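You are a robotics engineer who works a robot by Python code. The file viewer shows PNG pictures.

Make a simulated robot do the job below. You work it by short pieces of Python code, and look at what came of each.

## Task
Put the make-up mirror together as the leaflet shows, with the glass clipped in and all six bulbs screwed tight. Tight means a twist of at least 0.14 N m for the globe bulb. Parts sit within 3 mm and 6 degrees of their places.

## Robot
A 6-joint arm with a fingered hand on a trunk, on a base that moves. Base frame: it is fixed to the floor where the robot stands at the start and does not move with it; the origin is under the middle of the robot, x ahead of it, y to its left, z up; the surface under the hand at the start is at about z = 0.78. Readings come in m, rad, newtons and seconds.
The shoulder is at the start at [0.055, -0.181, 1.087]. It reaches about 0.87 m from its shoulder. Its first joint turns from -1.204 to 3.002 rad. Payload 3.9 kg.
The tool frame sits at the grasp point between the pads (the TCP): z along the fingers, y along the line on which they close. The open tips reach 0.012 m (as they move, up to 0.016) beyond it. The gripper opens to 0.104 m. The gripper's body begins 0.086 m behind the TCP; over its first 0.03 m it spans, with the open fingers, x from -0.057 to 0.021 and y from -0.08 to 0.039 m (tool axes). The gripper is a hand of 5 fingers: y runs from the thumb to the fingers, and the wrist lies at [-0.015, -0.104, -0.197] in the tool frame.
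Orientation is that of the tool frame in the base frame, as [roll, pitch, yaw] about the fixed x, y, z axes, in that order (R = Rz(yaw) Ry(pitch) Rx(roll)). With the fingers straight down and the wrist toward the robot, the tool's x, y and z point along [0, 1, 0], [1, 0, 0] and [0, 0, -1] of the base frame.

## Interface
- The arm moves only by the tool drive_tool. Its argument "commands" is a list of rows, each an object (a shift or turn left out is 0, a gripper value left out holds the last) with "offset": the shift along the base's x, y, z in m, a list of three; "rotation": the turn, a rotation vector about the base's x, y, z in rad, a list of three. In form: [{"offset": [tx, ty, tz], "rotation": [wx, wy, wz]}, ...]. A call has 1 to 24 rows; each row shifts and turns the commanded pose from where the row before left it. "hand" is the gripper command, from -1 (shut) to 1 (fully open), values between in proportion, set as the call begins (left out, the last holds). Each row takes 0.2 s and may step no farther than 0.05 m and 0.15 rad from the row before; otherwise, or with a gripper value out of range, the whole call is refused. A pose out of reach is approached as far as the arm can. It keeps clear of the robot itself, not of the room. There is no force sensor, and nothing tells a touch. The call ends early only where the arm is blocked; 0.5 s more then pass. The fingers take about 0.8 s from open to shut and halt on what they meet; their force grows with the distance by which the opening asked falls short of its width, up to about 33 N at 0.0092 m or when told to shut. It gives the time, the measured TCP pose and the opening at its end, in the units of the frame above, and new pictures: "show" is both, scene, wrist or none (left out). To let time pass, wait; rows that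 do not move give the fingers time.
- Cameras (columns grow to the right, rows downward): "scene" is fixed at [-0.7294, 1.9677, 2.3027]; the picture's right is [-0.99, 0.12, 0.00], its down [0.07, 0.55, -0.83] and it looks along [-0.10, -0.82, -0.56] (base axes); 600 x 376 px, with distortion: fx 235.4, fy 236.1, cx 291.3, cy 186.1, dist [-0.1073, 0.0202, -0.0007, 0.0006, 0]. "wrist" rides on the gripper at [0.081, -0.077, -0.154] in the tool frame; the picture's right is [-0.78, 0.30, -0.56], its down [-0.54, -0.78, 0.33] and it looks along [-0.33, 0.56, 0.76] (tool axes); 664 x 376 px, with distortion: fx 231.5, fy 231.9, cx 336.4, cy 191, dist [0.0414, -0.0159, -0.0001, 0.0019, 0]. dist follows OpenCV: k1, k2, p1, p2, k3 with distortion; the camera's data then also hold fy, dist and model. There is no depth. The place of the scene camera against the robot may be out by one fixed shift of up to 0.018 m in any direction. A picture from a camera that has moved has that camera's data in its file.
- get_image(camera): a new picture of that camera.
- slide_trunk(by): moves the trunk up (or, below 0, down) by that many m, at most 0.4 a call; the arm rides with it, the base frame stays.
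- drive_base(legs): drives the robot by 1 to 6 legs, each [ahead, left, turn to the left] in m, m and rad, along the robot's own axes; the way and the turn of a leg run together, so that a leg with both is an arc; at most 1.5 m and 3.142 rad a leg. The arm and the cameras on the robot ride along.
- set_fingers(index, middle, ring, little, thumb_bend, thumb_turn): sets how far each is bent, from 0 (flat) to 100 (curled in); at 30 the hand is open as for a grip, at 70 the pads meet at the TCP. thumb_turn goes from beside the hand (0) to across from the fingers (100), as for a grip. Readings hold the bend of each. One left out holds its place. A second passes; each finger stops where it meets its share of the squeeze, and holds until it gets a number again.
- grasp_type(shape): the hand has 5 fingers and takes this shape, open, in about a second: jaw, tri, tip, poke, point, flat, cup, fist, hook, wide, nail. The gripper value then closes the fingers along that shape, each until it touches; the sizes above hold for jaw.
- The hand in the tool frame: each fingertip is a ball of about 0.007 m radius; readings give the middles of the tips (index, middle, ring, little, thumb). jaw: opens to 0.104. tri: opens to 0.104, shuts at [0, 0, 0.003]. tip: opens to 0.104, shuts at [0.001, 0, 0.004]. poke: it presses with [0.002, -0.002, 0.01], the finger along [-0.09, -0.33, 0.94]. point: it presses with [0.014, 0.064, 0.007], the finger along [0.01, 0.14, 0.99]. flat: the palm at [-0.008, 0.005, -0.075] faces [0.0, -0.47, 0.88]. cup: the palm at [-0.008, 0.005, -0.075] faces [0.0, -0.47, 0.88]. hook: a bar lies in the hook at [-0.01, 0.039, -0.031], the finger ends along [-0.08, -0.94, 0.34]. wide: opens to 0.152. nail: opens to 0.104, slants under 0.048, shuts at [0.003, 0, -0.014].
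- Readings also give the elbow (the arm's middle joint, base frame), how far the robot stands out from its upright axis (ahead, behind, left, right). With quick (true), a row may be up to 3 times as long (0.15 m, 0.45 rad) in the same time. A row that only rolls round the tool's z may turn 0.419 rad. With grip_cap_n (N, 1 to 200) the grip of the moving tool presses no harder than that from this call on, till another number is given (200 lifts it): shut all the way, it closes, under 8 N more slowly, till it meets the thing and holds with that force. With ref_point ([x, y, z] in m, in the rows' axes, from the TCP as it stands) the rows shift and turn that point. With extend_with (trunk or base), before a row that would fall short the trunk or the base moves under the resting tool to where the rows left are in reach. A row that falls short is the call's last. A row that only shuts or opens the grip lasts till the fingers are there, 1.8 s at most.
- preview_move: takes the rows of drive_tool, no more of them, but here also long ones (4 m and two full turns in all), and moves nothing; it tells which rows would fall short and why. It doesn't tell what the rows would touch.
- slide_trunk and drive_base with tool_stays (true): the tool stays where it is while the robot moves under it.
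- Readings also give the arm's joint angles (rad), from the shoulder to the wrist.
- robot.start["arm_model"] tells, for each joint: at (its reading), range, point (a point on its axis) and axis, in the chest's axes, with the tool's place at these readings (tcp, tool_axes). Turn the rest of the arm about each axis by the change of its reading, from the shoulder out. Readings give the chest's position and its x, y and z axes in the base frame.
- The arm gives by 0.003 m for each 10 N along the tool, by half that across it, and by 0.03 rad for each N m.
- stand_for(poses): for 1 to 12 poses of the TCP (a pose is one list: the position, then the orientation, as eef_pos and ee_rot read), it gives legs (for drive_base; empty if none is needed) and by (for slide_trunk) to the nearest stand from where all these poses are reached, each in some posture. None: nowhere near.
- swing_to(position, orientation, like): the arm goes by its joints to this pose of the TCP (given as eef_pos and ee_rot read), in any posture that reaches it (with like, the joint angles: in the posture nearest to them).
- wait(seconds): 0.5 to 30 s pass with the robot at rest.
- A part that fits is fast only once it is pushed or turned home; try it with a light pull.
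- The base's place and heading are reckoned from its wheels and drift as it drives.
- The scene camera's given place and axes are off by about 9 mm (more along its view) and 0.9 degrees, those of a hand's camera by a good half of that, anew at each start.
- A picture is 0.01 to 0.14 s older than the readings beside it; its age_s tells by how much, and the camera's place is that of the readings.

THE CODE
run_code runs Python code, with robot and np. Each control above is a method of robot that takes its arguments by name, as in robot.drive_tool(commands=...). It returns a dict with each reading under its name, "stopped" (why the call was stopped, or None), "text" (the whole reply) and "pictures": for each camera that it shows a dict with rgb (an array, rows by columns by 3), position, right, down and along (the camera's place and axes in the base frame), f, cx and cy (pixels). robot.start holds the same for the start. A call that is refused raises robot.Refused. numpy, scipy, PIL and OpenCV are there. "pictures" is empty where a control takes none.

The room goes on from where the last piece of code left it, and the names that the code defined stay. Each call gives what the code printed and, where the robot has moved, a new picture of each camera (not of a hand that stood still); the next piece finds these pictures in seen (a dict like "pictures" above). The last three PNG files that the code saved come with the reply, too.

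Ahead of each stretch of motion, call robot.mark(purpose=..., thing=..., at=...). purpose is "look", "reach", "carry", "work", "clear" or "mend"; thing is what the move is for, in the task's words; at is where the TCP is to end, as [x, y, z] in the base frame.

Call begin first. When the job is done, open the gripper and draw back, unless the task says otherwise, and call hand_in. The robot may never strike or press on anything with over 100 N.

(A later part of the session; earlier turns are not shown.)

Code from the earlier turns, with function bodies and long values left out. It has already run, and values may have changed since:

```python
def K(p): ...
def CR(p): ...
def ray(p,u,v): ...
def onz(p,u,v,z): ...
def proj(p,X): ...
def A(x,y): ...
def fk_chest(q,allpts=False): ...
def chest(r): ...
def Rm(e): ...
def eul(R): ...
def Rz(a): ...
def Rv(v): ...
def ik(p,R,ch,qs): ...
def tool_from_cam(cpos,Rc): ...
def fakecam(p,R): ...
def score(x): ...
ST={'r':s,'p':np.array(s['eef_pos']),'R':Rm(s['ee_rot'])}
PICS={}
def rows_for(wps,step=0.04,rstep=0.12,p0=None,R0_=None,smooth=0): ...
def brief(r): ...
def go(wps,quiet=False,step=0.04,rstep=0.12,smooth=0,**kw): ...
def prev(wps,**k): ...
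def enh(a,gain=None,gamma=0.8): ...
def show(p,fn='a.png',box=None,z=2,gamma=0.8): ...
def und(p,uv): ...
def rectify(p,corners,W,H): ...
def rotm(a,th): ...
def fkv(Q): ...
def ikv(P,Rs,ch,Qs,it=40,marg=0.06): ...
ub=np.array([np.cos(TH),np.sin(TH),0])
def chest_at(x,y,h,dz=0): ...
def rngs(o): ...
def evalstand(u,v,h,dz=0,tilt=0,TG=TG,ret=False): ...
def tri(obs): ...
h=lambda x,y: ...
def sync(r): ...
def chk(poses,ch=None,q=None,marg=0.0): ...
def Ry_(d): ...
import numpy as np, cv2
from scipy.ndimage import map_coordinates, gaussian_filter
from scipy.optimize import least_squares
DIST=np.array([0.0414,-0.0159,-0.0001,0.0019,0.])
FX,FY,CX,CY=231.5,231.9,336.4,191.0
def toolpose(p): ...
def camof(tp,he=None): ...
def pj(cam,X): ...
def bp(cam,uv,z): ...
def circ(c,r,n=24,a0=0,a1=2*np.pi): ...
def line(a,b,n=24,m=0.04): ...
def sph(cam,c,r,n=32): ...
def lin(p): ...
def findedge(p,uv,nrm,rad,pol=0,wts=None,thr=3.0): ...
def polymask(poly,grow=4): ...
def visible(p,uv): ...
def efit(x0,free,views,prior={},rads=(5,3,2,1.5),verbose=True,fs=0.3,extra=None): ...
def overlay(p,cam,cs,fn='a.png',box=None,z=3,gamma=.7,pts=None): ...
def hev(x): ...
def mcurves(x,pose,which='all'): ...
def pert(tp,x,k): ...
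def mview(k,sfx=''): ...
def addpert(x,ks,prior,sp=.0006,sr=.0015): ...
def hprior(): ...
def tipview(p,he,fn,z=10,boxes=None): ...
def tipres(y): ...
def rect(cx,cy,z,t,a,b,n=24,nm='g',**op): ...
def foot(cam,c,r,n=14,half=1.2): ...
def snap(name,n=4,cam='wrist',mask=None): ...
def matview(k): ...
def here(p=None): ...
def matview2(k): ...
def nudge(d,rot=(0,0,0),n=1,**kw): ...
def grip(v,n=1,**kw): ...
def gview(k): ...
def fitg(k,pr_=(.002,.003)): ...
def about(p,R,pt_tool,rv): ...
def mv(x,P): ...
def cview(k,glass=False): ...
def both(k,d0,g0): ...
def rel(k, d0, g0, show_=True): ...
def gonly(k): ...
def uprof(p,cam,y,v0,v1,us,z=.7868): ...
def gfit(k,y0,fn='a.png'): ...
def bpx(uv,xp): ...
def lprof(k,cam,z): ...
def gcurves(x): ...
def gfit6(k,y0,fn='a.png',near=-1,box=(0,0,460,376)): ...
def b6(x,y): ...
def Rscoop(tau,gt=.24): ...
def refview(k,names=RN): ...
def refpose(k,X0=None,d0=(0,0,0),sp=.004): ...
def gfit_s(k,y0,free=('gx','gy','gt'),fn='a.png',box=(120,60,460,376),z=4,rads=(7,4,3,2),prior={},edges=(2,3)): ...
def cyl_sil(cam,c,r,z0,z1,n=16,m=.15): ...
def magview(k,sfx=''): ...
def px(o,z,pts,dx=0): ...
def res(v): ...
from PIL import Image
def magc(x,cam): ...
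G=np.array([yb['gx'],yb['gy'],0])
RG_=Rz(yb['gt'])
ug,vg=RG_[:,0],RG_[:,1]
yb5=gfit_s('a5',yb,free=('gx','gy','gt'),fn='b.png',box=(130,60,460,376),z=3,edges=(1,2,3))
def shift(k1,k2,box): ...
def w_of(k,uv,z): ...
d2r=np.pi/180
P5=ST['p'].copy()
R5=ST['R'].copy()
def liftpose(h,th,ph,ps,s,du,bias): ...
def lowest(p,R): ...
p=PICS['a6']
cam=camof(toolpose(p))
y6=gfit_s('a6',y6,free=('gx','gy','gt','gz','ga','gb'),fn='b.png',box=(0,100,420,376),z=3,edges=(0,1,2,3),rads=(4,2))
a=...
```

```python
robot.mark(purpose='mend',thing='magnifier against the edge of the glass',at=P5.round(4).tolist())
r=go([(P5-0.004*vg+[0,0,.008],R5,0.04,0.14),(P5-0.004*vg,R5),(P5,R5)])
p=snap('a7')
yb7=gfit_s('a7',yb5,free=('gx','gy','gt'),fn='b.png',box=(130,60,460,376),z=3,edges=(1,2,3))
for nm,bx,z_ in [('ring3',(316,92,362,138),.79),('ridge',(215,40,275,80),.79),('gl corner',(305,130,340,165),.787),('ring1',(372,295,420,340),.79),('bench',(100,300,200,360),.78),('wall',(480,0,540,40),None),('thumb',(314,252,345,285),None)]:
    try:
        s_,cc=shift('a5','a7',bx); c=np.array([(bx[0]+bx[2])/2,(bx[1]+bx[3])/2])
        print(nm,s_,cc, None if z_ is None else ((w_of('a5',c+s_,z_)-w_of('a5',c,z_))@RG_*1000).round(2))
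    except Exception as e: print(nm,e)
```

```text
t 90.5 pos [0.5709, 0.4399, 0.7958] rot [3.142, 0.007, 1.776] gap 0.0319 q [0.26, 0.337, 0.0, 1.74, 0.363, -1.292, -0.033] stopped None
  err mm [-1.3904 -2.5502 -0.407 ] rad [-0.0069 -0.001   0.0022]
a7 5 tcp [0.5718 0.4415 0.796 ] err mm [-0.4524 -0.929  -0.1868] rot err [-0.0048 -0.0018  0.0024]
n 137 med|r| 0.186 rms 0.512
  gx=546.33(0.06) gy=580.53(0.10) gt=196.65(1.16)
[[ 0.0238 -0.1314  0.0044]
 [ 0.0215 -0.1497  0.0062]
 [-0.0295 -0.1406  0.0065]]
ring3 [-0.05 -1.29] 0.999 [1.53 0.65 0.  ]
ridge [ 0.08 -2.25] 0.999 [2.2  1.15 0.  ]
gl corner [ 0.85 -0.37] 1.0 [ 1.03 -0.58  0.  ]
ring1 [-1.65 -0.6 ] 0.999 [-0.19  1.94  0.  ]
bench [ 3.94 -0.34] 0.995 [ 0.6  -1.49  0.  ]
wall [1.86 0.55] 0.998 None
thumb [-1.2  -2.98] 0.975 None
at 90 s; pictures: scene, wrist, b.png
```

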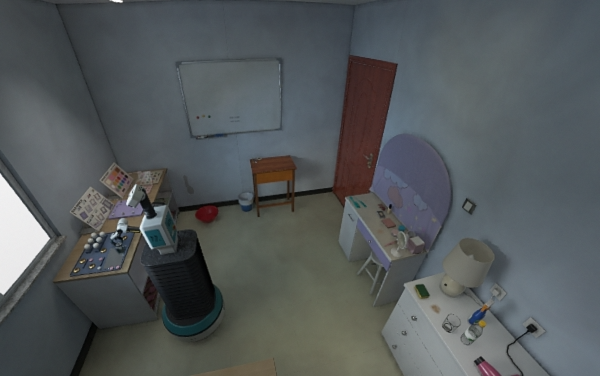

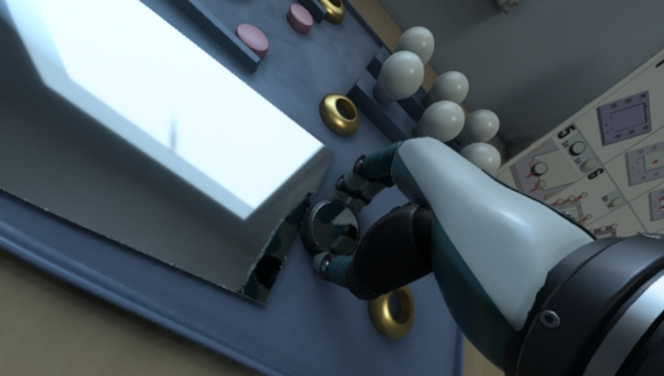

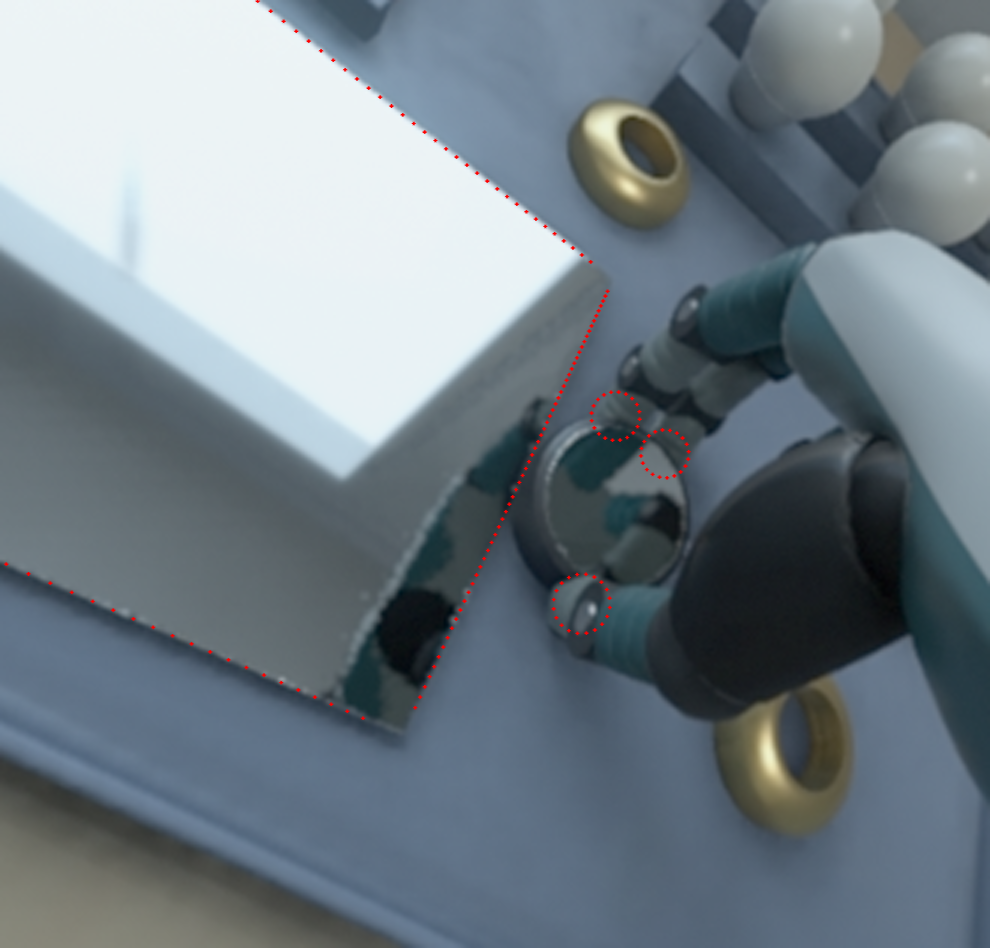

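```python
def track(k1,k2):
    for nm,bx,z_ in [('ring3',(316,92,362,138),.79),('gl far corner',(305,130,340,165),.787),('gl near corner',(250,285,285,320),.787),('refl',(228,203,262,235),None),('wall',(480,0,540,40),None),('thumb',(314,252,345,285),None),('mag refl',(322,210,350,245),None),('mag',(306,200,325,255),None)]:
        try:
            s_,cc=shift(k1,k2,bx); c=np.array([(bx[0]+bx[2])/2,(bx[1]+bx[3])/2]); print(nm,s_,cc)
        except Exception as e: print(nm,'-')
r=nudge(0.0035*vg,n=1); p=snap('a8'); track('a7','a8')
r=nudge(0.001*vg+[0,0,.004],n=2); p=snap('a9'); track('a8','a9')
a=np.concatenate([show(PICS[k],'tmp.png',box=(215,130,385,320),z=3,gamma=.5) for k in ['a7','a8','a9']],1); Image.fromarray(a).save('a.png')
```

```text
t 91.2 pos [0.5722, 0.4448, 0.7963] rot [3.142, 0.007, 1.776] gap 0.0312 q [0.26, 0.325, 0.0, 1.742, 0.353, -1.295, -0.033] stopped None
a8 5 tcp [0.5709 0.446  0.7962] err mm [-0.6396  0.1042  0.0088] rot err [-0.0026 -0.0011  0.0025]
ring3 [2.06 2.11] 0.999
gl far corner [0.63 1.58] 0.999
gl near corner [1.51 3.39] 0.994
refl [0.89 0.57] 1.0
wall [1.79 2.29] 0.998
thumb [3.55 1.43] 0.96
mag refl [-0.22  0.19] 0.998
mag [1.66 1.1 ] 0.95
t 91.9 pos [0.5702, 0.4439, 0.7982] rot [3.14, 0.007, 1.776] gap 0.0311 q [0.26, 0.325, 0.0, 1.752, 0.351, -1.304, -0.03] stopped None
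a9 5 tcp [0.57   0.4466 0.7989] err mm [-1.3293 -0.2743 -1.3063] rot err [-0.0011 -0.0008  0.    ]
ring3 [-1.48  1.08] 0.999
gl far corner [-1.1   1.14] 1.0
gl near corner [-1.81 -1.11] 0.995
refl [-0.08  0.13] 1.0
wall [-1.87  1.78] 0.998
thumb [-1.46 -0.57] 0.981
mag refl [2.81 0.79] 0.987
mag [-1.43 -0.15] 0.955
at 92 s; pictures: scene, wrist, tmp.png, a.png
```

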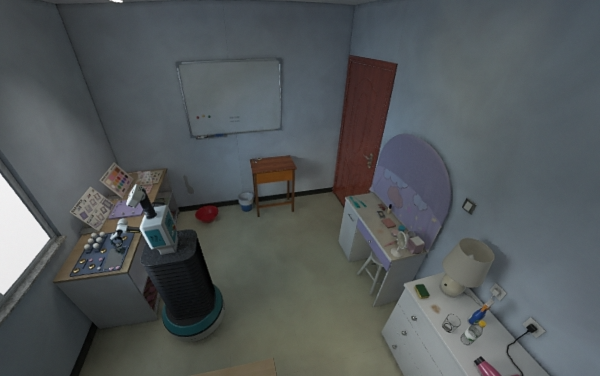

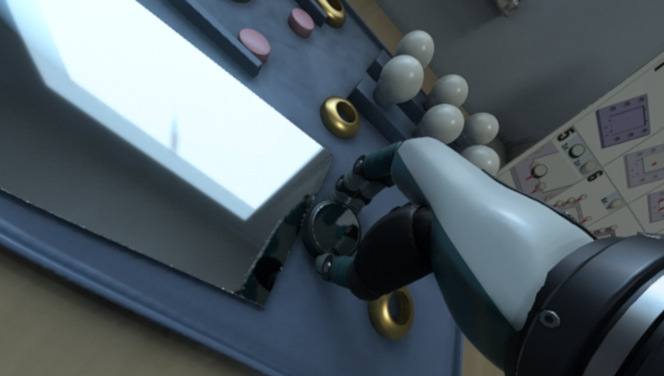

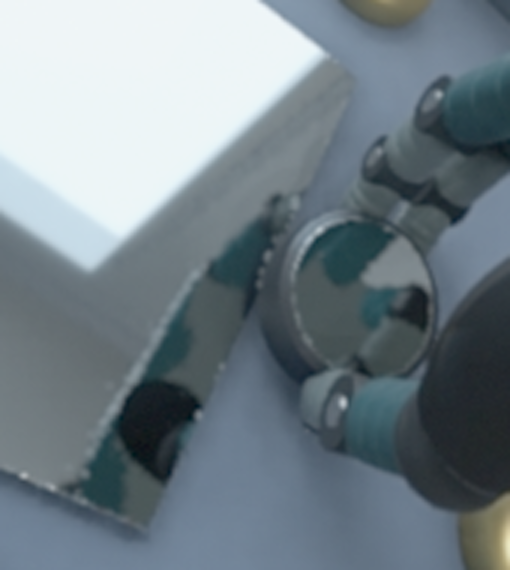

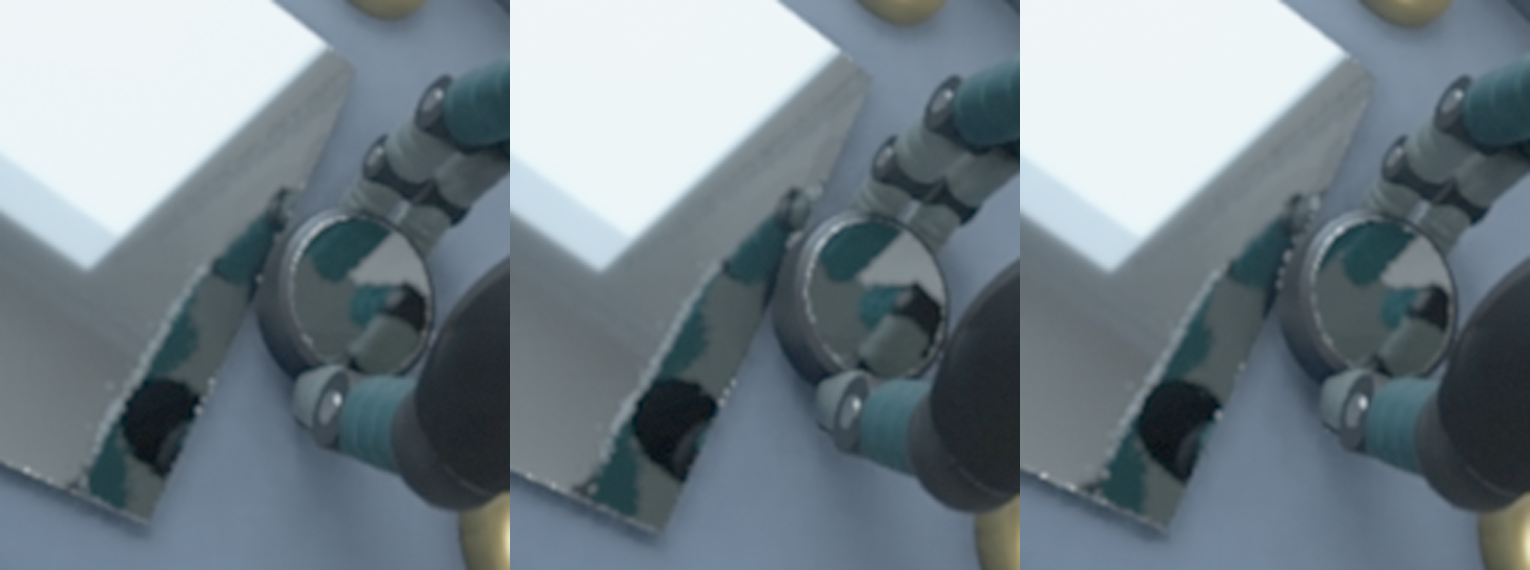

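```python
for i in range(1,25):
    k='g%d'%i; r_=PICS[k]['r']; t,R=toolpose(PICS[k]); ft=np.array(r_['fingertips'])
    print(k,'t',r_['time'],r_.get('shape'),r_['finger_gap'],t.round(4),np.round(eul(R),2),np.round(r_['bend']).astype(int),'z',((t+ft@R.T)[:,2]*1000-783).round(1),'y',(ft[:,1]*1000).round(0))
print(robot.start['text'][:3000])
```

```text
g1 t 14.5 wide 0.1515 [0.5311 0.4319 0.9421] [-3.14 -0.    1.69] [ 14  16  13   0   0 100] z [172.4 171.8 175.3 195.9 174.3] y [ 83.  83.  84.  76. -83.]
g2 t 16.1 wide 0.1457 [0.5405 0.5424 0.8029] [-3.14 -0.    1.69] [ 17  18  15   5   0 100] z [30.8 30.1 33.1 51.8 32. ] y [ 79.  80.  81.  74. -80.]
g3 t 17.4 wide 0.1461 [0.5417 0.543  0.7825] [-3.14 -0.    1.69] [ 17  18  15   4   0 100] z [10.5  9.7 12.8 32.7 11.6] y [ 79.  80.  81.  74. -80.]
g4 t 19.3 wide 0.132 [0.5375 0.5404 0.7854] [-3.14  0.    1.68] [ 24  23  23  22   0 100] z [ 7.   7.4  8.1 24.9  9.4] y [ 69.  72.  70.  63. -73.]
g5 t 20.9 wide 0.1518 [0.5387 0.5418 0.7834] [ 3.12 -0.    1.69] [ 14  16  13   1   0 100] z [15.4 14.8 17.5 37.9 13.4] y [ 84.  83.  83.  76. -82.]
g6 t 23.4 wide 0.1519 [0.5573 0.542  0.7809] [ 3.09 -0.    1.69] [ 14  16  13   1   0 100] z [15.8 15.2 19.2 36.8  9.4] y [ 84.  83.  84.  76. -83.]
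g7 t 24.8 wide 0.1468 [0.5547 0.54   0.7785] [3.14 0.   1.69] [ 19  18  16   9   0 100] z [ 4.8  6.   8.8 26.9  8.8] y [ 77.  80.  79.  71. -82.]
g8 t 25.3 wide 0.1431 [0.5543 0.542  0.7826] [-3.13  0.    1.69] [ 22  20  16   9   0 100] z [ 5.3  8.  12.  30.2 10.8] y [ 73.  77.  79.  71. -79.]
g9 t 27.7 wide 0.1516 [0.5174 0.3989 0.8006] [-3.03  0.12  1.7 ] [ 14  16  13   0   0 100] z [22.4 21.9 28.5 50.7 41.8] y [ 83.  83.  83.  78. -83.]
g10 t 30.8 wide 0.1516 [0.5467 0.4275 0.7876] [-3.03  0.12  1.7 ] [ 14  16  13   0   0 100] z [ 8.5  9.  15.6 37.8 28.7] y [ 83.  83.  83.  78. -83.]
g11 t 32.5 wide 0.1515 [0.5555 0.4392 0.7872] [-3.03  0.12  1.69] [ 14  16  13   0   0 100] z [ 8.   8.9 15.5 37.8 28.1] y [ 83.  83.  83.  78. -83.]
g12 t 34.9 wide 0.1441 [0.5482 0.5598 0.7949] [-3.14  0.    1.81] [ 18  18  16   3   0 100] z [21.7 21.2 25.9 46.2 22.7] y [ 79.  79.  80.  75. -80.]
g13 t 36.3 wide 0.1442 [0.5518 0.5583 0.7826] [-3.14  0.    1.82] [ 17  19  16   3   0 100] z [ 9.4  8.8 13.6 33.9 11.8] y [ 79.  79.  80.  75. -80.]
g14 t 37.5 wide 0.1442 [0.5611 0.5081 0.796 ] [ 3.13 -0.    1.82] [ 17  18  16   3   0 100] z [23.7 23.1 27.8 47.9 23.5] y [ 79.  79.  80.  75. -80.]
g15 t 38.8 wide 0.1447 [0.5633 0.5093 0.778 ] [3.13 0.   1.82] [ 17  18  16   3   0 100] z [ 6.   6.2 10.3 30.5  6.3] y [ 79.  80.  80.  75. -81.]
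g16 t 40.3 wide 0.1353 [0.5621 0.5086 0.7819] [3.13 0.01 1.82] [ 22  20  22  19   0 100] z [ 6.2  7.   7.6 25.   4.7] y [ 72.  77.  72.  65. -76.]
g17 t 41.6 wide 0.1313 [0.5629 0.5101 0.7875] [3.13 0.   1.81] [ 25  23  22  23   0 100] z [ 8.5 10.3 13.  29.4 10.4] y [ 69.  72.  71.  63. -74.]
g18 t 43.2 wide 0.1423 [0.5605 0.5089 0.7793] [3.13 0.   1.82] [ 18  19  17   4   0 100] z [ 7.4  6.4  9.  31.2  5.6] y [ 78.  79.  80.  75. -79.]
g19 t 44.5 wide 0.1277 [0.5602 0.508  0.7848] [3.11 0.   1.82] [ 22  22  24  29   0 100] z [ 8.3  8.2  9.7 22.5  6.5] y [ 72.  74.  70.  57. -74.]
g20 t 45.0 wide 0.1284 [0.5606 0.5081 0.7844] [3.1  0.01 1.82] [ 22  22  24  29   0 100] z [ 8.4  8.4  9.9 23.2  5.6] y [ 72.  74.  70.  58. -74.]
g21 t 47.5 wide 0.1434 [0.5596 0.508  0.7796] [ 3.13 -0.06  1.82] [ 18  18  16   8   0 100] z [ 8.2  8.4  8.7 26.1  5.9] y [ 77.  80.  78.  73. -80.]
g22 t 48.8 wide 0.1304 [0.5616 0.5073 0.784 ] [ 3.12 -0.06  1.82] [ 22  20  21  23   0 100] z [ 9.4  7.  10.  22.   6.4] y [ 72.  76.  73.  62. -74.]
g23 t 50.1 wide 0.1297 [0.5619 0.5096 0.7855] [ 3.13 -0.06  1.82] [ 22  21  21  24   0 100] z [10.2  7.7 10.3 23.8  6.9] y [ 72.  76.  73.  62. -74.]
g24 t 51.2 wide 0.1253 [0.5629 0.51   0.7889] [ 3.14 -0.07  1.82] [ 25  23  22  28   0 100] z [ 9.5  8.6 11.5 24.7 10.2] y [ 68.  72.  71.  60. -70.]
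time: 0.0
eef_pos: [0.518, -0.4935, 0.9382]
ee_rot: [-3.139, -0.002, 1.569]
finger_gap: 0.1034
shape: jaw
bend: [30.0, 30.0, 30.0, 30.0, 30.0, 97.0]
fingertips: [[0.0064, 0.0577, 0.0035], [-0.0111, 0.0589, 0.0046], [-0.0281, 0.0588, 0.0], [-0.043, 0.0572, -0.019], [-0.0002, -0.0586, 0.002]]
joint angles: [0.607, 1.189, 0.0, 1.827, 1.147, -1.459, 0.237]
elbow: [0.1342, -0.4897, 0.9874]
trunk travel left (down, up): [-0.2, 0.257]
robot x, y, heading: [0.0021, -0.0021, 0.002]
stands out: [0.594, 0.284, 0.284, 0.563]
chest position: [0.0192, -0.0047, 1.0942]
chest axes: [[0.9847, 0.0007, -0.174], [0.0, 1.0, 0.0041], [0.174, -0.004, 0.9847]]
at 92 s; pictures: none, as the robot has not moved
```

```python
a=np.concatenate([show(PICS['a6'],'tmp.png',box=b,z=9,gamma=.6) for b in [(130,85,195,135),(265,115,330,165)]],1)
b=np.concatenate([show(PICS['a6'],'tmp.png',box=b,z=9,gamma=.6) for b in [(45,120,110,170),(170,120,235,170)]],1)
Image.fromarray(np.concatenate([a,b],0)).save('a.png')
show(PICS['a6'],'b.png',box=(0,300,330,376),z=4,gamma=.6)
a=np.concatenate([show(PICS['n1'],'tmp.png',box=b,z=14,gamma=.45) for b in [(310,235,360,290),(335,165,385,220)]],1); Image.fromarray(a).save('c.png')
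for f in ['a.png','b.png','c.png']: Image.open(f).save(f)
```

```text
at 92 s; pictures: a.png, b.png, c.png
```

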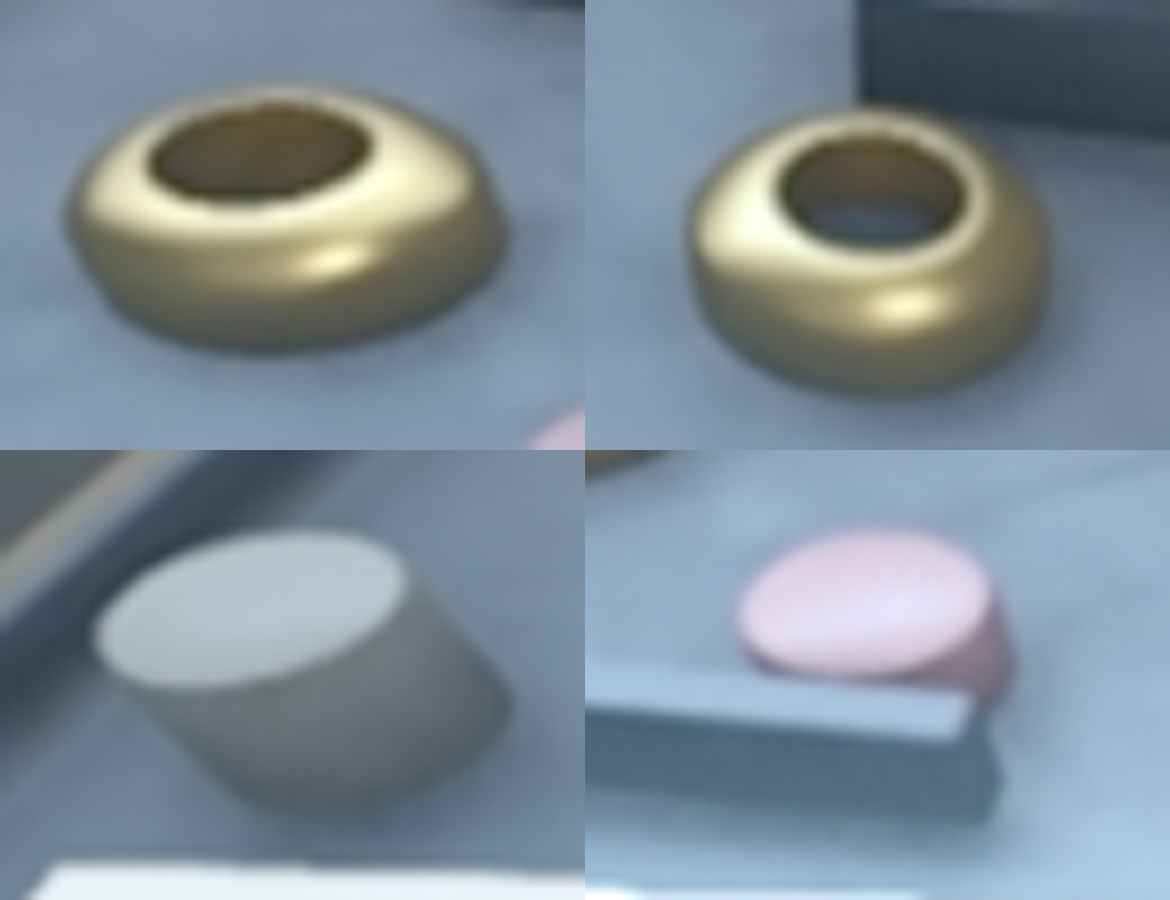

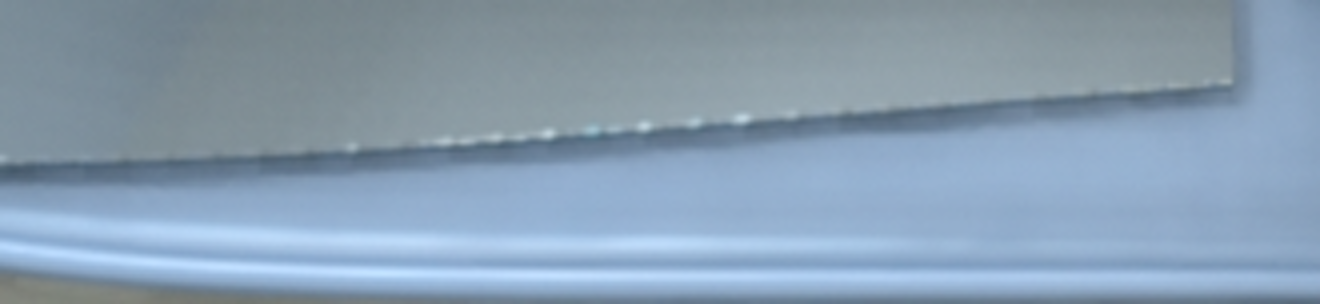

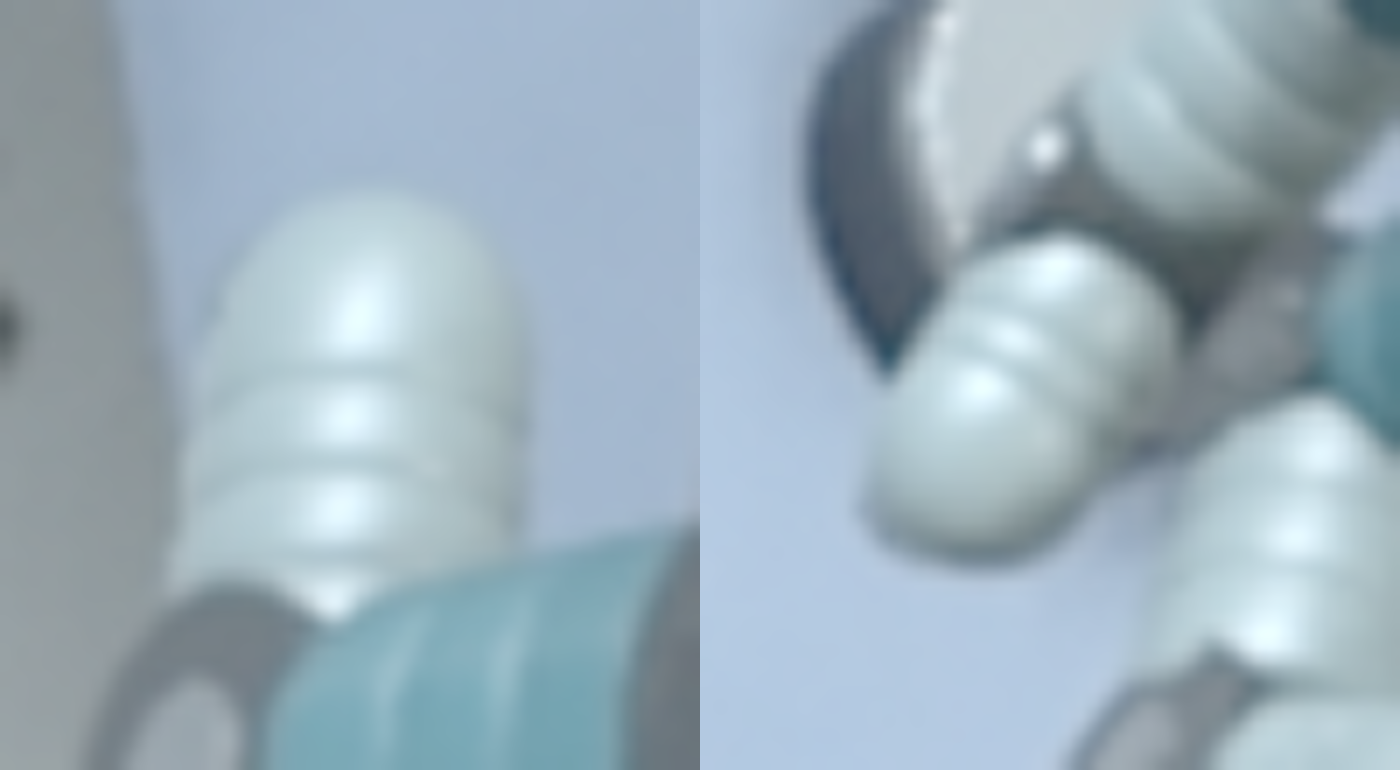

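```python
show(PICS['a8'],'a.png',z=2,gamma=.55)
# glass thickness from a6
p=PICS['a6']; cam=camof(toolpose(p)); g,o,R=gcurves(y6)
im=p['rgb'].mean(-1)
for t in (-.09,-.06,-.03,0,.03):
    zz=np.arange(.002,-.0081,-.0005); X=o+R@[-.07,t,0]+zz[:,None]*[0,0,1]; uv=pj(cam,X); print(t,map_coordinates(im,[uv[:,1],uv[:,0]],order=1).round(0))
print(zz*1000)
```

```text
-0.09 [63. 61. 60. 58. 55. 52. 50. 47. 44. 42. 39. 38. 38. 38. 38. 39. 39. 39. 39. 40. 41.]
-0.06 [59. 57. 54. 52. 49. 46. 44. 43. 41. 39. 38. 36. 35. 34. 34. 35. 36. 36. 37. 38. 38.]
-0.03 [85. 82. 78. 74. 67. 60. 53. 48. 44. 42. 39. 38. 38. 38. 39. 40. 41. 42. 43. 44. 44.]
0 [68. 64. 61. 58. 56. 55. 53. 52. 50. 47. 43. 39. 35. 31. 32. 33. 35. 36. 37. 39. 40.]
0.03 [56. 54. 50. 45. 41. 39. 38. 36. 34. 33. 34. 34. 34. 35. 35. 35. 35. 35. 36. 37. 37.]
[ 2.   1.5  1.   0.5  0.  -0.5 -1.  -1.5 -2.  -2.5 -3.  -3.5 -4.  -4.5 -5.  -5.5 -6.  -6.5 -7.  -7.5 -8. ]
at 92 s; pictures: a.png
```

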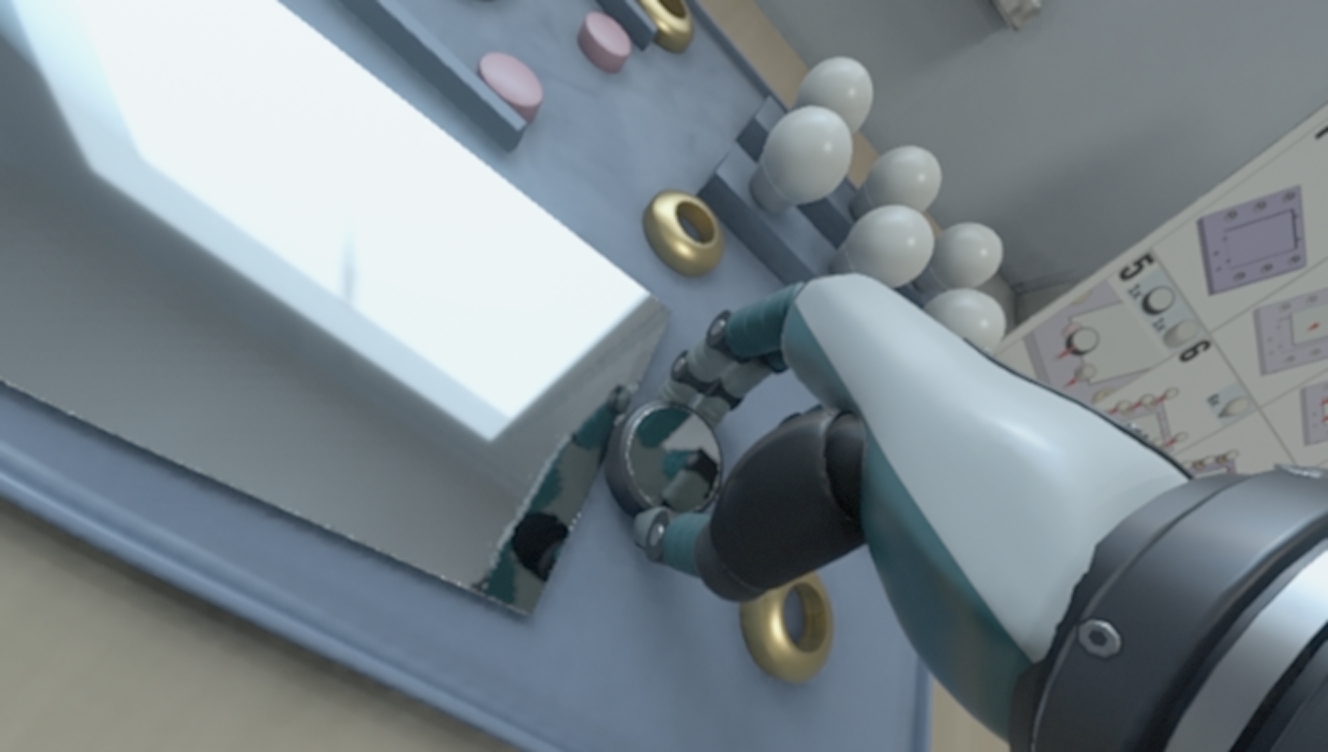

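```python
def gray(k):
    p=PICS[k]
    if 'g' not in p:
        a=np.log(np.array(p['rgb'],float).mean(-1)+8); p['g']=gaussian_filter(a,.8)-gaussian_filter(a,5)
    return p['g']
def rays(cam,uv):
    n=cv2.undistortPointsIter(np.array(uv,float).reshape(-1,1,2),np.array([[FX,0,CX],[0,FY,CY],[0,0,1]]),DIST,None,None,(3,100,1e-10))[:,0]
    return np.c_[n,np.ones(len(n))]@cam[1]
def regpts(k,poly,plane):
    m=polymask(np.array(poly)/2,0); v,u=np.nonzero(m); uv=np.c_[u,v].astype(float); cam=camof(toolpose(PICS[k])); d=rays(cam,uv)
    if np.isscalar(plane): p0,n=np.array([0,0,plane]),np.array([0,0,1.])
    else: p0,n=plane
    X=cam[0]+d*(((p0-cam[0])@n)/(d@n))[:,None]; return X,gray(k)[v,u]
lp=(np.array([0.866,0.27,0.78]),np.cos(.25)*ub-np.sin(.25)*np.array([0,0,1.]))
k0='a8'
REG={'static':[regpts(k0,[(1040,350),(1320,130),(1320,440),(1200,450)],lp),regpts(k0,[(6,530),(470,745),(6,745)],.78),regpts(k0,[(985,6),(1050,6),(1050,50),(985,50)],(np.array([1.0,0.5,0]),ub))],
 'tray':[regpts(k0,[(350,6),(570,6),(560,160),(500,160)],.79),regpts(k0,[(570,6),(690,6),(740,90),(640,170),(560,160)],.788),regpts(k0,[(640,180),(730,180),(730,285),(670,285)],.79),regpts(k0,[(760,100),(860,100),(860,200),(760,200)],.84),regpts(k0,[(735,610),(840,590),(840,690),(735,690)],.79),regpts(k0,[(6,420),(620,745),(500,745),(6,500)],.79),regpts(k0,[(900,690),(940,690),(940,745),(900,745)],.79)]}
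def align(k0,k1,x0=None):
    tp0=toolpose(PICS[k0]); G1=gray(k1); c0=np.array([.6,.55,.783])
    def res(v):
        v=v*1e-3; cam=camof((tp0[0]+v[:3],Rv(v[3:6])@tp0[1])); out=[]
        for nm,L in REG.items():
            for X,g in L:
                Y=X if nm=='static' else (X-c0)@Rz(v[8]).T+c0+[v[6],v[7],0]
                uv=pj(cam,Y); out.append(map_coordinates(G1,[uv[:,1],uv[:,0]],order=1,mode='nearest')-g)
        return np.concatenate(out)
    v0=np.zeros(9); v0[:3]=x0
    s=least_squares(res,v0,loss='soft_l1',f_scale=.01,diff_step=None,max_nfev=25,jac=lambda v:np.stack([(res(v+.1*e)-res(v-.1*e))/.2 for e in np.eye(9)],1))
    v=s.x; print(k0,k1,'hand (u,v,z)',(v[:3]@RG_).round(2),'rot',(v[3:6]@RG_).round(1),'tray',(np.r_[v[6:8],0]@RG_).round(2)[:2],v[8].round(1),'rms',np.sqrt(np.mean(s.fun**2)).round(4))
    tp=(tp0[0]+v[:3]*1e-3,Rv(v[3:6]*1e-3)@tp0[1]); return tp,v
TP={'a8':toolpose(PICS['a8'])}
for k,d in [('a5',-3.5*vg),('a7',-3.5*vg),('a9',vg+[0,0,4]),('a4',-12*vg+[0,0,3])]: TP[k],_=align('a8',k,d)
for k in ['a4','a5','a7','a8','a9']:
    cam=camof(TP[k]); y=efit(dict(yb7),['gx','gy','gt'],[(PICS[k],lambda x:(cam,gcurves(x)[0][1:]))],rads=(5,3,2),verbose=False)
    print(k,'glass',(np.array([y['gx'],y['gy'],0])-G)@RG_*1000,y['gt'])
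```

```text
a8 a5 hand (u,v,z) [-0.07 -3.92  0.59] rot [ 0.3 -2.6 -5.8] tray [-0.2  -2.91] 5.2 rms 0.0154
a8 a7 hand (u,v,z) [-0.65 -4.79  0.39] rot [-1.3  0.7  0.8] tray [-0.33 -2.18] 4.4 rms 0.0162
a8 a9 hand (u,v,z) [-0.39  0.87  2.7 ] rot [ 0.1 -0.1 -1.1] tray [0.32 1.17] -2.1 rms 0.0152
a8 a4 hand (u,v,z) [ -0.09 -10.91   3.35] rot [ 1.  -3.4 -6.5] tray [-0.22 -3.39] 6.9 rms 0.0333
a4 glass [ 0.7551 -0.332   0.    ] 0.1994169221722925
a5 glass [0.748 0.339 0.   ] 0.19800539703182654
a7 glass [0.552  1.2999 0.    ] 0.19564197004805786
a8 glass [0.534  3.9667 0.    ] 0.18858110063344055
a9 glass [0.9292 5.3268 0.    ] 0.18645105637545167
at 92 s; pictures: none, as the robot has not moved
```

```python
cam0=camof((np.zeros(3),np.eye(3)))
ims=[]
for k,box in [('mat1',(285,285,345,345)),('w0',(285,285,345,345)),('m1',(285,285,345,345)),('a2',(295,245,355,305))]:
    p=PICS[k]; ft=np.array(p['r']['fingertips']); print(k,ft[4])
    ims.append(overlay(p,cam0,[('t',)+sph(cam0,ft[4],.007,20)],None,box=box,z=7,gamma=.6))
r1=np.concatenate(ims,1); ims=[]
for k,box in [('mat1',(325,145,385,205)),('w0',(325,145,385,205)),('n1',(320,165,380,225)),('s2',(320,175,380,235))]:
    p=PICS[k]; ft=np.array(p['r']['fingertips'])
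    ims.append(overlay(p,cam0,[('t',)+sph(cam0,ft[0],.007,20)],None,box=box,z=7,gamma=.6))
Image.fromarray(np.concatenate([r1,np.concatenate(ims,1)],0)).save('a.png')
a=np.concatenate([show(PICS[k],'tmp.png',box=(235,190,325,290),z=8,gamma=.5) for k in ['n1','s4']],1); Image.fromarray(a).save('b.png')
Image.open('a.png').save('a.png')
```

```text
mat1 [-0.0002 -0.0586  0.002 ]
w0 [-0.0002 -0.0586  0.002 ]
m1 [-0.0002 -0.0586  0.002 ]
a2 [-0.0008 -0.036   0.0021]
at 92 s; pictures: tmp.png, b.png, a.png
```

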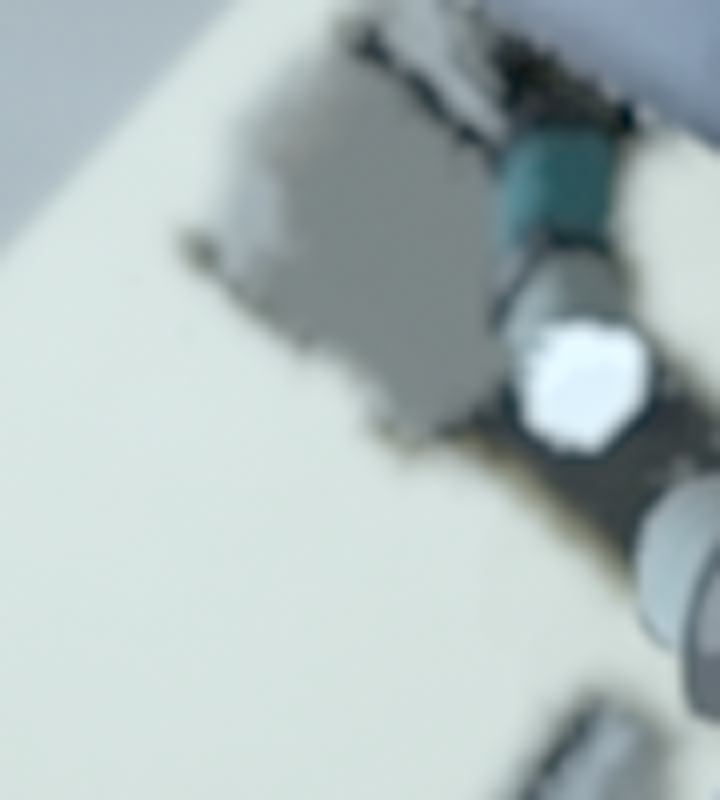

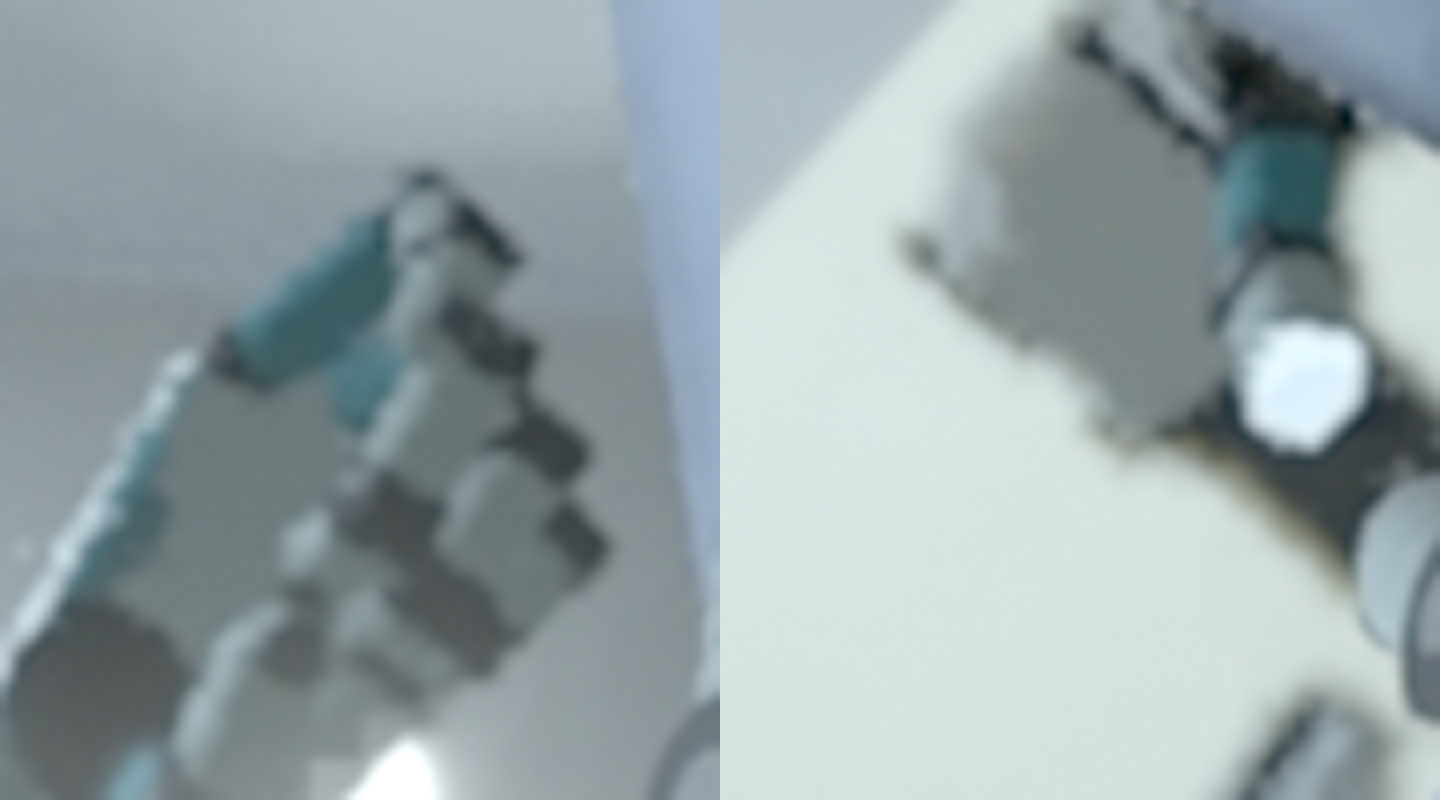

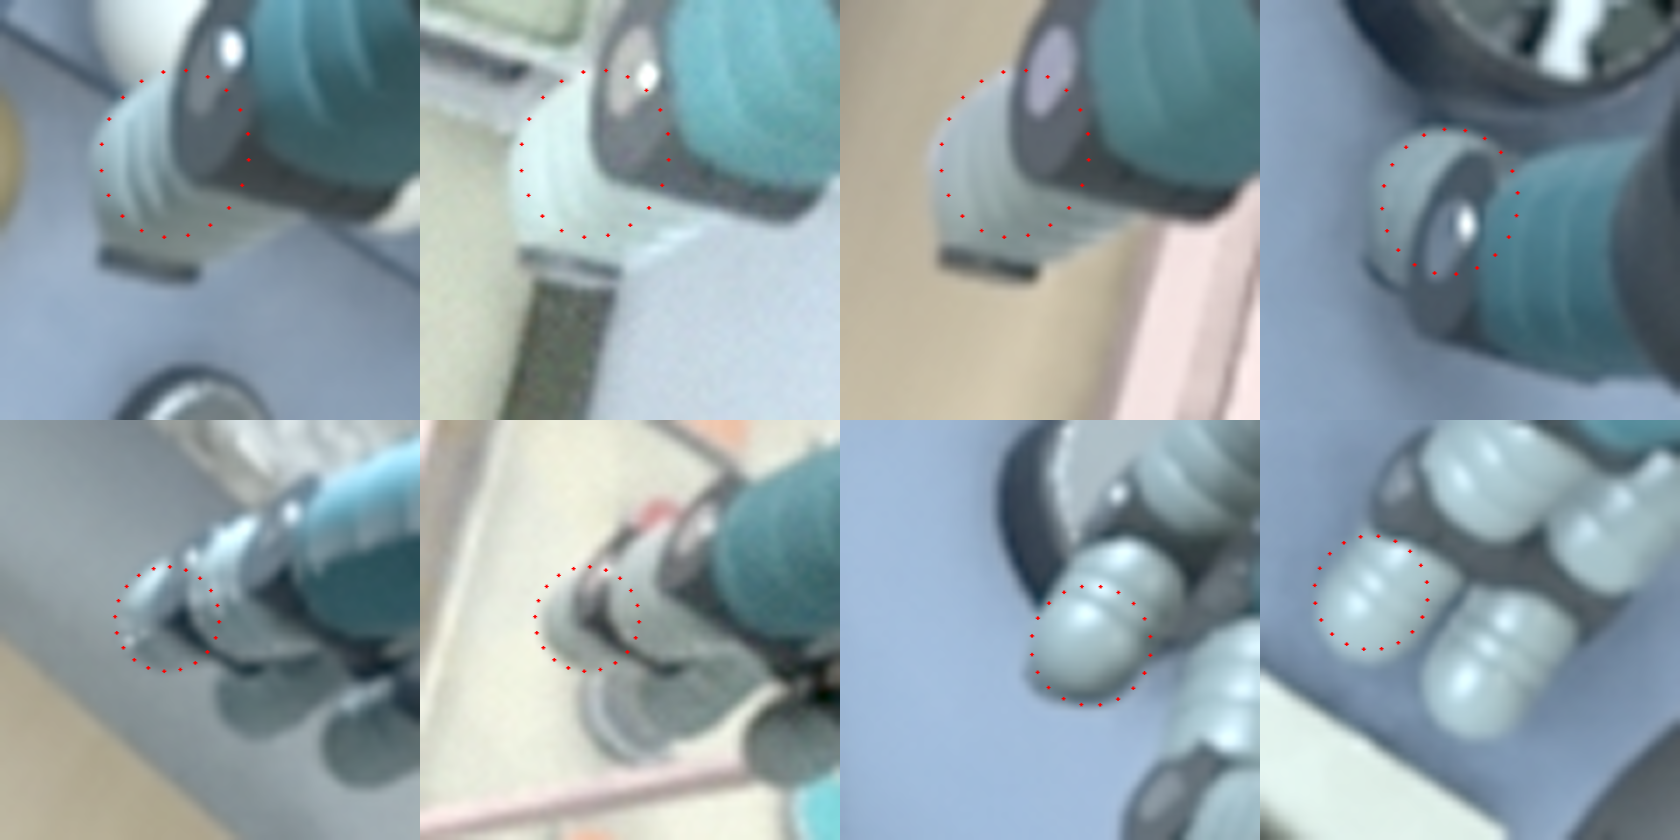

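```python
P9=ST['p'].copy(); R9=ST['R'].copy()
TT=np.array([0.0,-0.028,0.003]); T9=P9+R9@TT
def tpose(dz,dv,ph,th,ps=0,du=0):
    Q=Rv(th*d2r*ug)@Rv(-ph*d2r*vg)@Rz(-ps*d2r); R=Q@R9
    T=T9+[0,0,dz]+vg*dv+ug*(du-0.0055*ph*d2r); return T-R@TT,R
robot.mark(purpose='mend',thing='raise the edge of the glass',at=tpose(-.008,.0046,17,6)[0].round(4).tolist())
r=go([tpose(-.0075,.0005,0,0),tpose(-.0075,.0025,1,0)])
p=snap('a10',n=2); track('a9','a10')
r=go([tpose(-.0085,.0032,6,2),tpose(-.0088,.0039,11.5,4),tpose(-.0088,.0046,17,6)])
p=snap('a11',n=2)
y11=gfit_s('a11',dict(yb7,gy=.5855,gt=.185),free=('gx','gy','gt'),fn='b.png',box=(0,60,460,376),z=3,edges=(1,2,3))
y11=gfit_s('a11',y11,free=('gx','gy','gt','gz','ga','gb'),fn='b.png',box=(0,60,460,376),z=3,edges=(1,2,3),rads=(5,3,2))
a=np.concatenate([show(PICS[k],'tmp.png',box=(215,130,385,320),z=4,gamma=.5) for k in ['a10','a11']],1); Image.fromarray(a).save('a.png')
```

```text
t 92.9 pos [0.5701, 0.4458, 0.7953] rot [3.121, 0.004, 1.777] gap 0.0285 q [0.243, 0.323, 0.0, 1.758, 0.351, -1.271, -0.026] stopped None
  err mm [-0.6171 -3.4728  2.1048] rad [-0.0033 -0.0039  0.0032]
a10 3 tcp [0.5704 0.4483 0.7957] err mm [-0.3096 -0.9523  2.4666] rot err [-0.0018 -0.0034 -0.001 ]
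ring3 [-1.45 -0.87] 0.998
gl far corner [0.62 0.86] 0.999
gl near corner [-3.66  0.84] 0.985
refl [-2.16  4.12] 1.0
wall [-4.15  3.01] 0.996
thumb [ 0.88 -3.81] 0.873
mag refl [0.3  6.76] 0.931
mag [-1.58 -3.72] 0.928
t 94.0 pos [0.5651, 0.4479, 0.8023] rot [2.845, -0.097, 1.776] gap 0.026 q [0.044, 0.436, 0.0, 1.857, 0.485, -0.878, 0.075] stopped None
  err mm [-1.9199 -1.5696  2.9037] rad [-0.0081 -0.0017  0.0021]
a11 3 tcp [0.5657 0.4511 0.8012] err mm [-1.2833  1.6533  1.8397] rot err [-0.0033  0.0029  0.0018]
n 148 med|r| 0.299 rms 0.593
  gx=542.28(0.08) gy=589.82(0.11) gt=187.11(1.41)
[[ 0.021  -0.1297  0.0189]
 [ 0.0189 -0.1482  0.0154]
 [-0.0245 -0.1435  0.0057]]
n 149 med|r| 0.092 rms 0.573
  gx=542.42(1.28) gy=589.77(0.41) gt=184.97(3.43) gz=786.83(2.06) ga=0.75(3.04) gb=3.29(16.81)
[[ 0.021  -0.1295  0.0192]
 [ 0.0191 -0.1481  0.0158]
 [-0.0243 -0.1434  0.0059]]
at 94 s; pictures: scene, wrist, b.png, tmp.png, a.png
```

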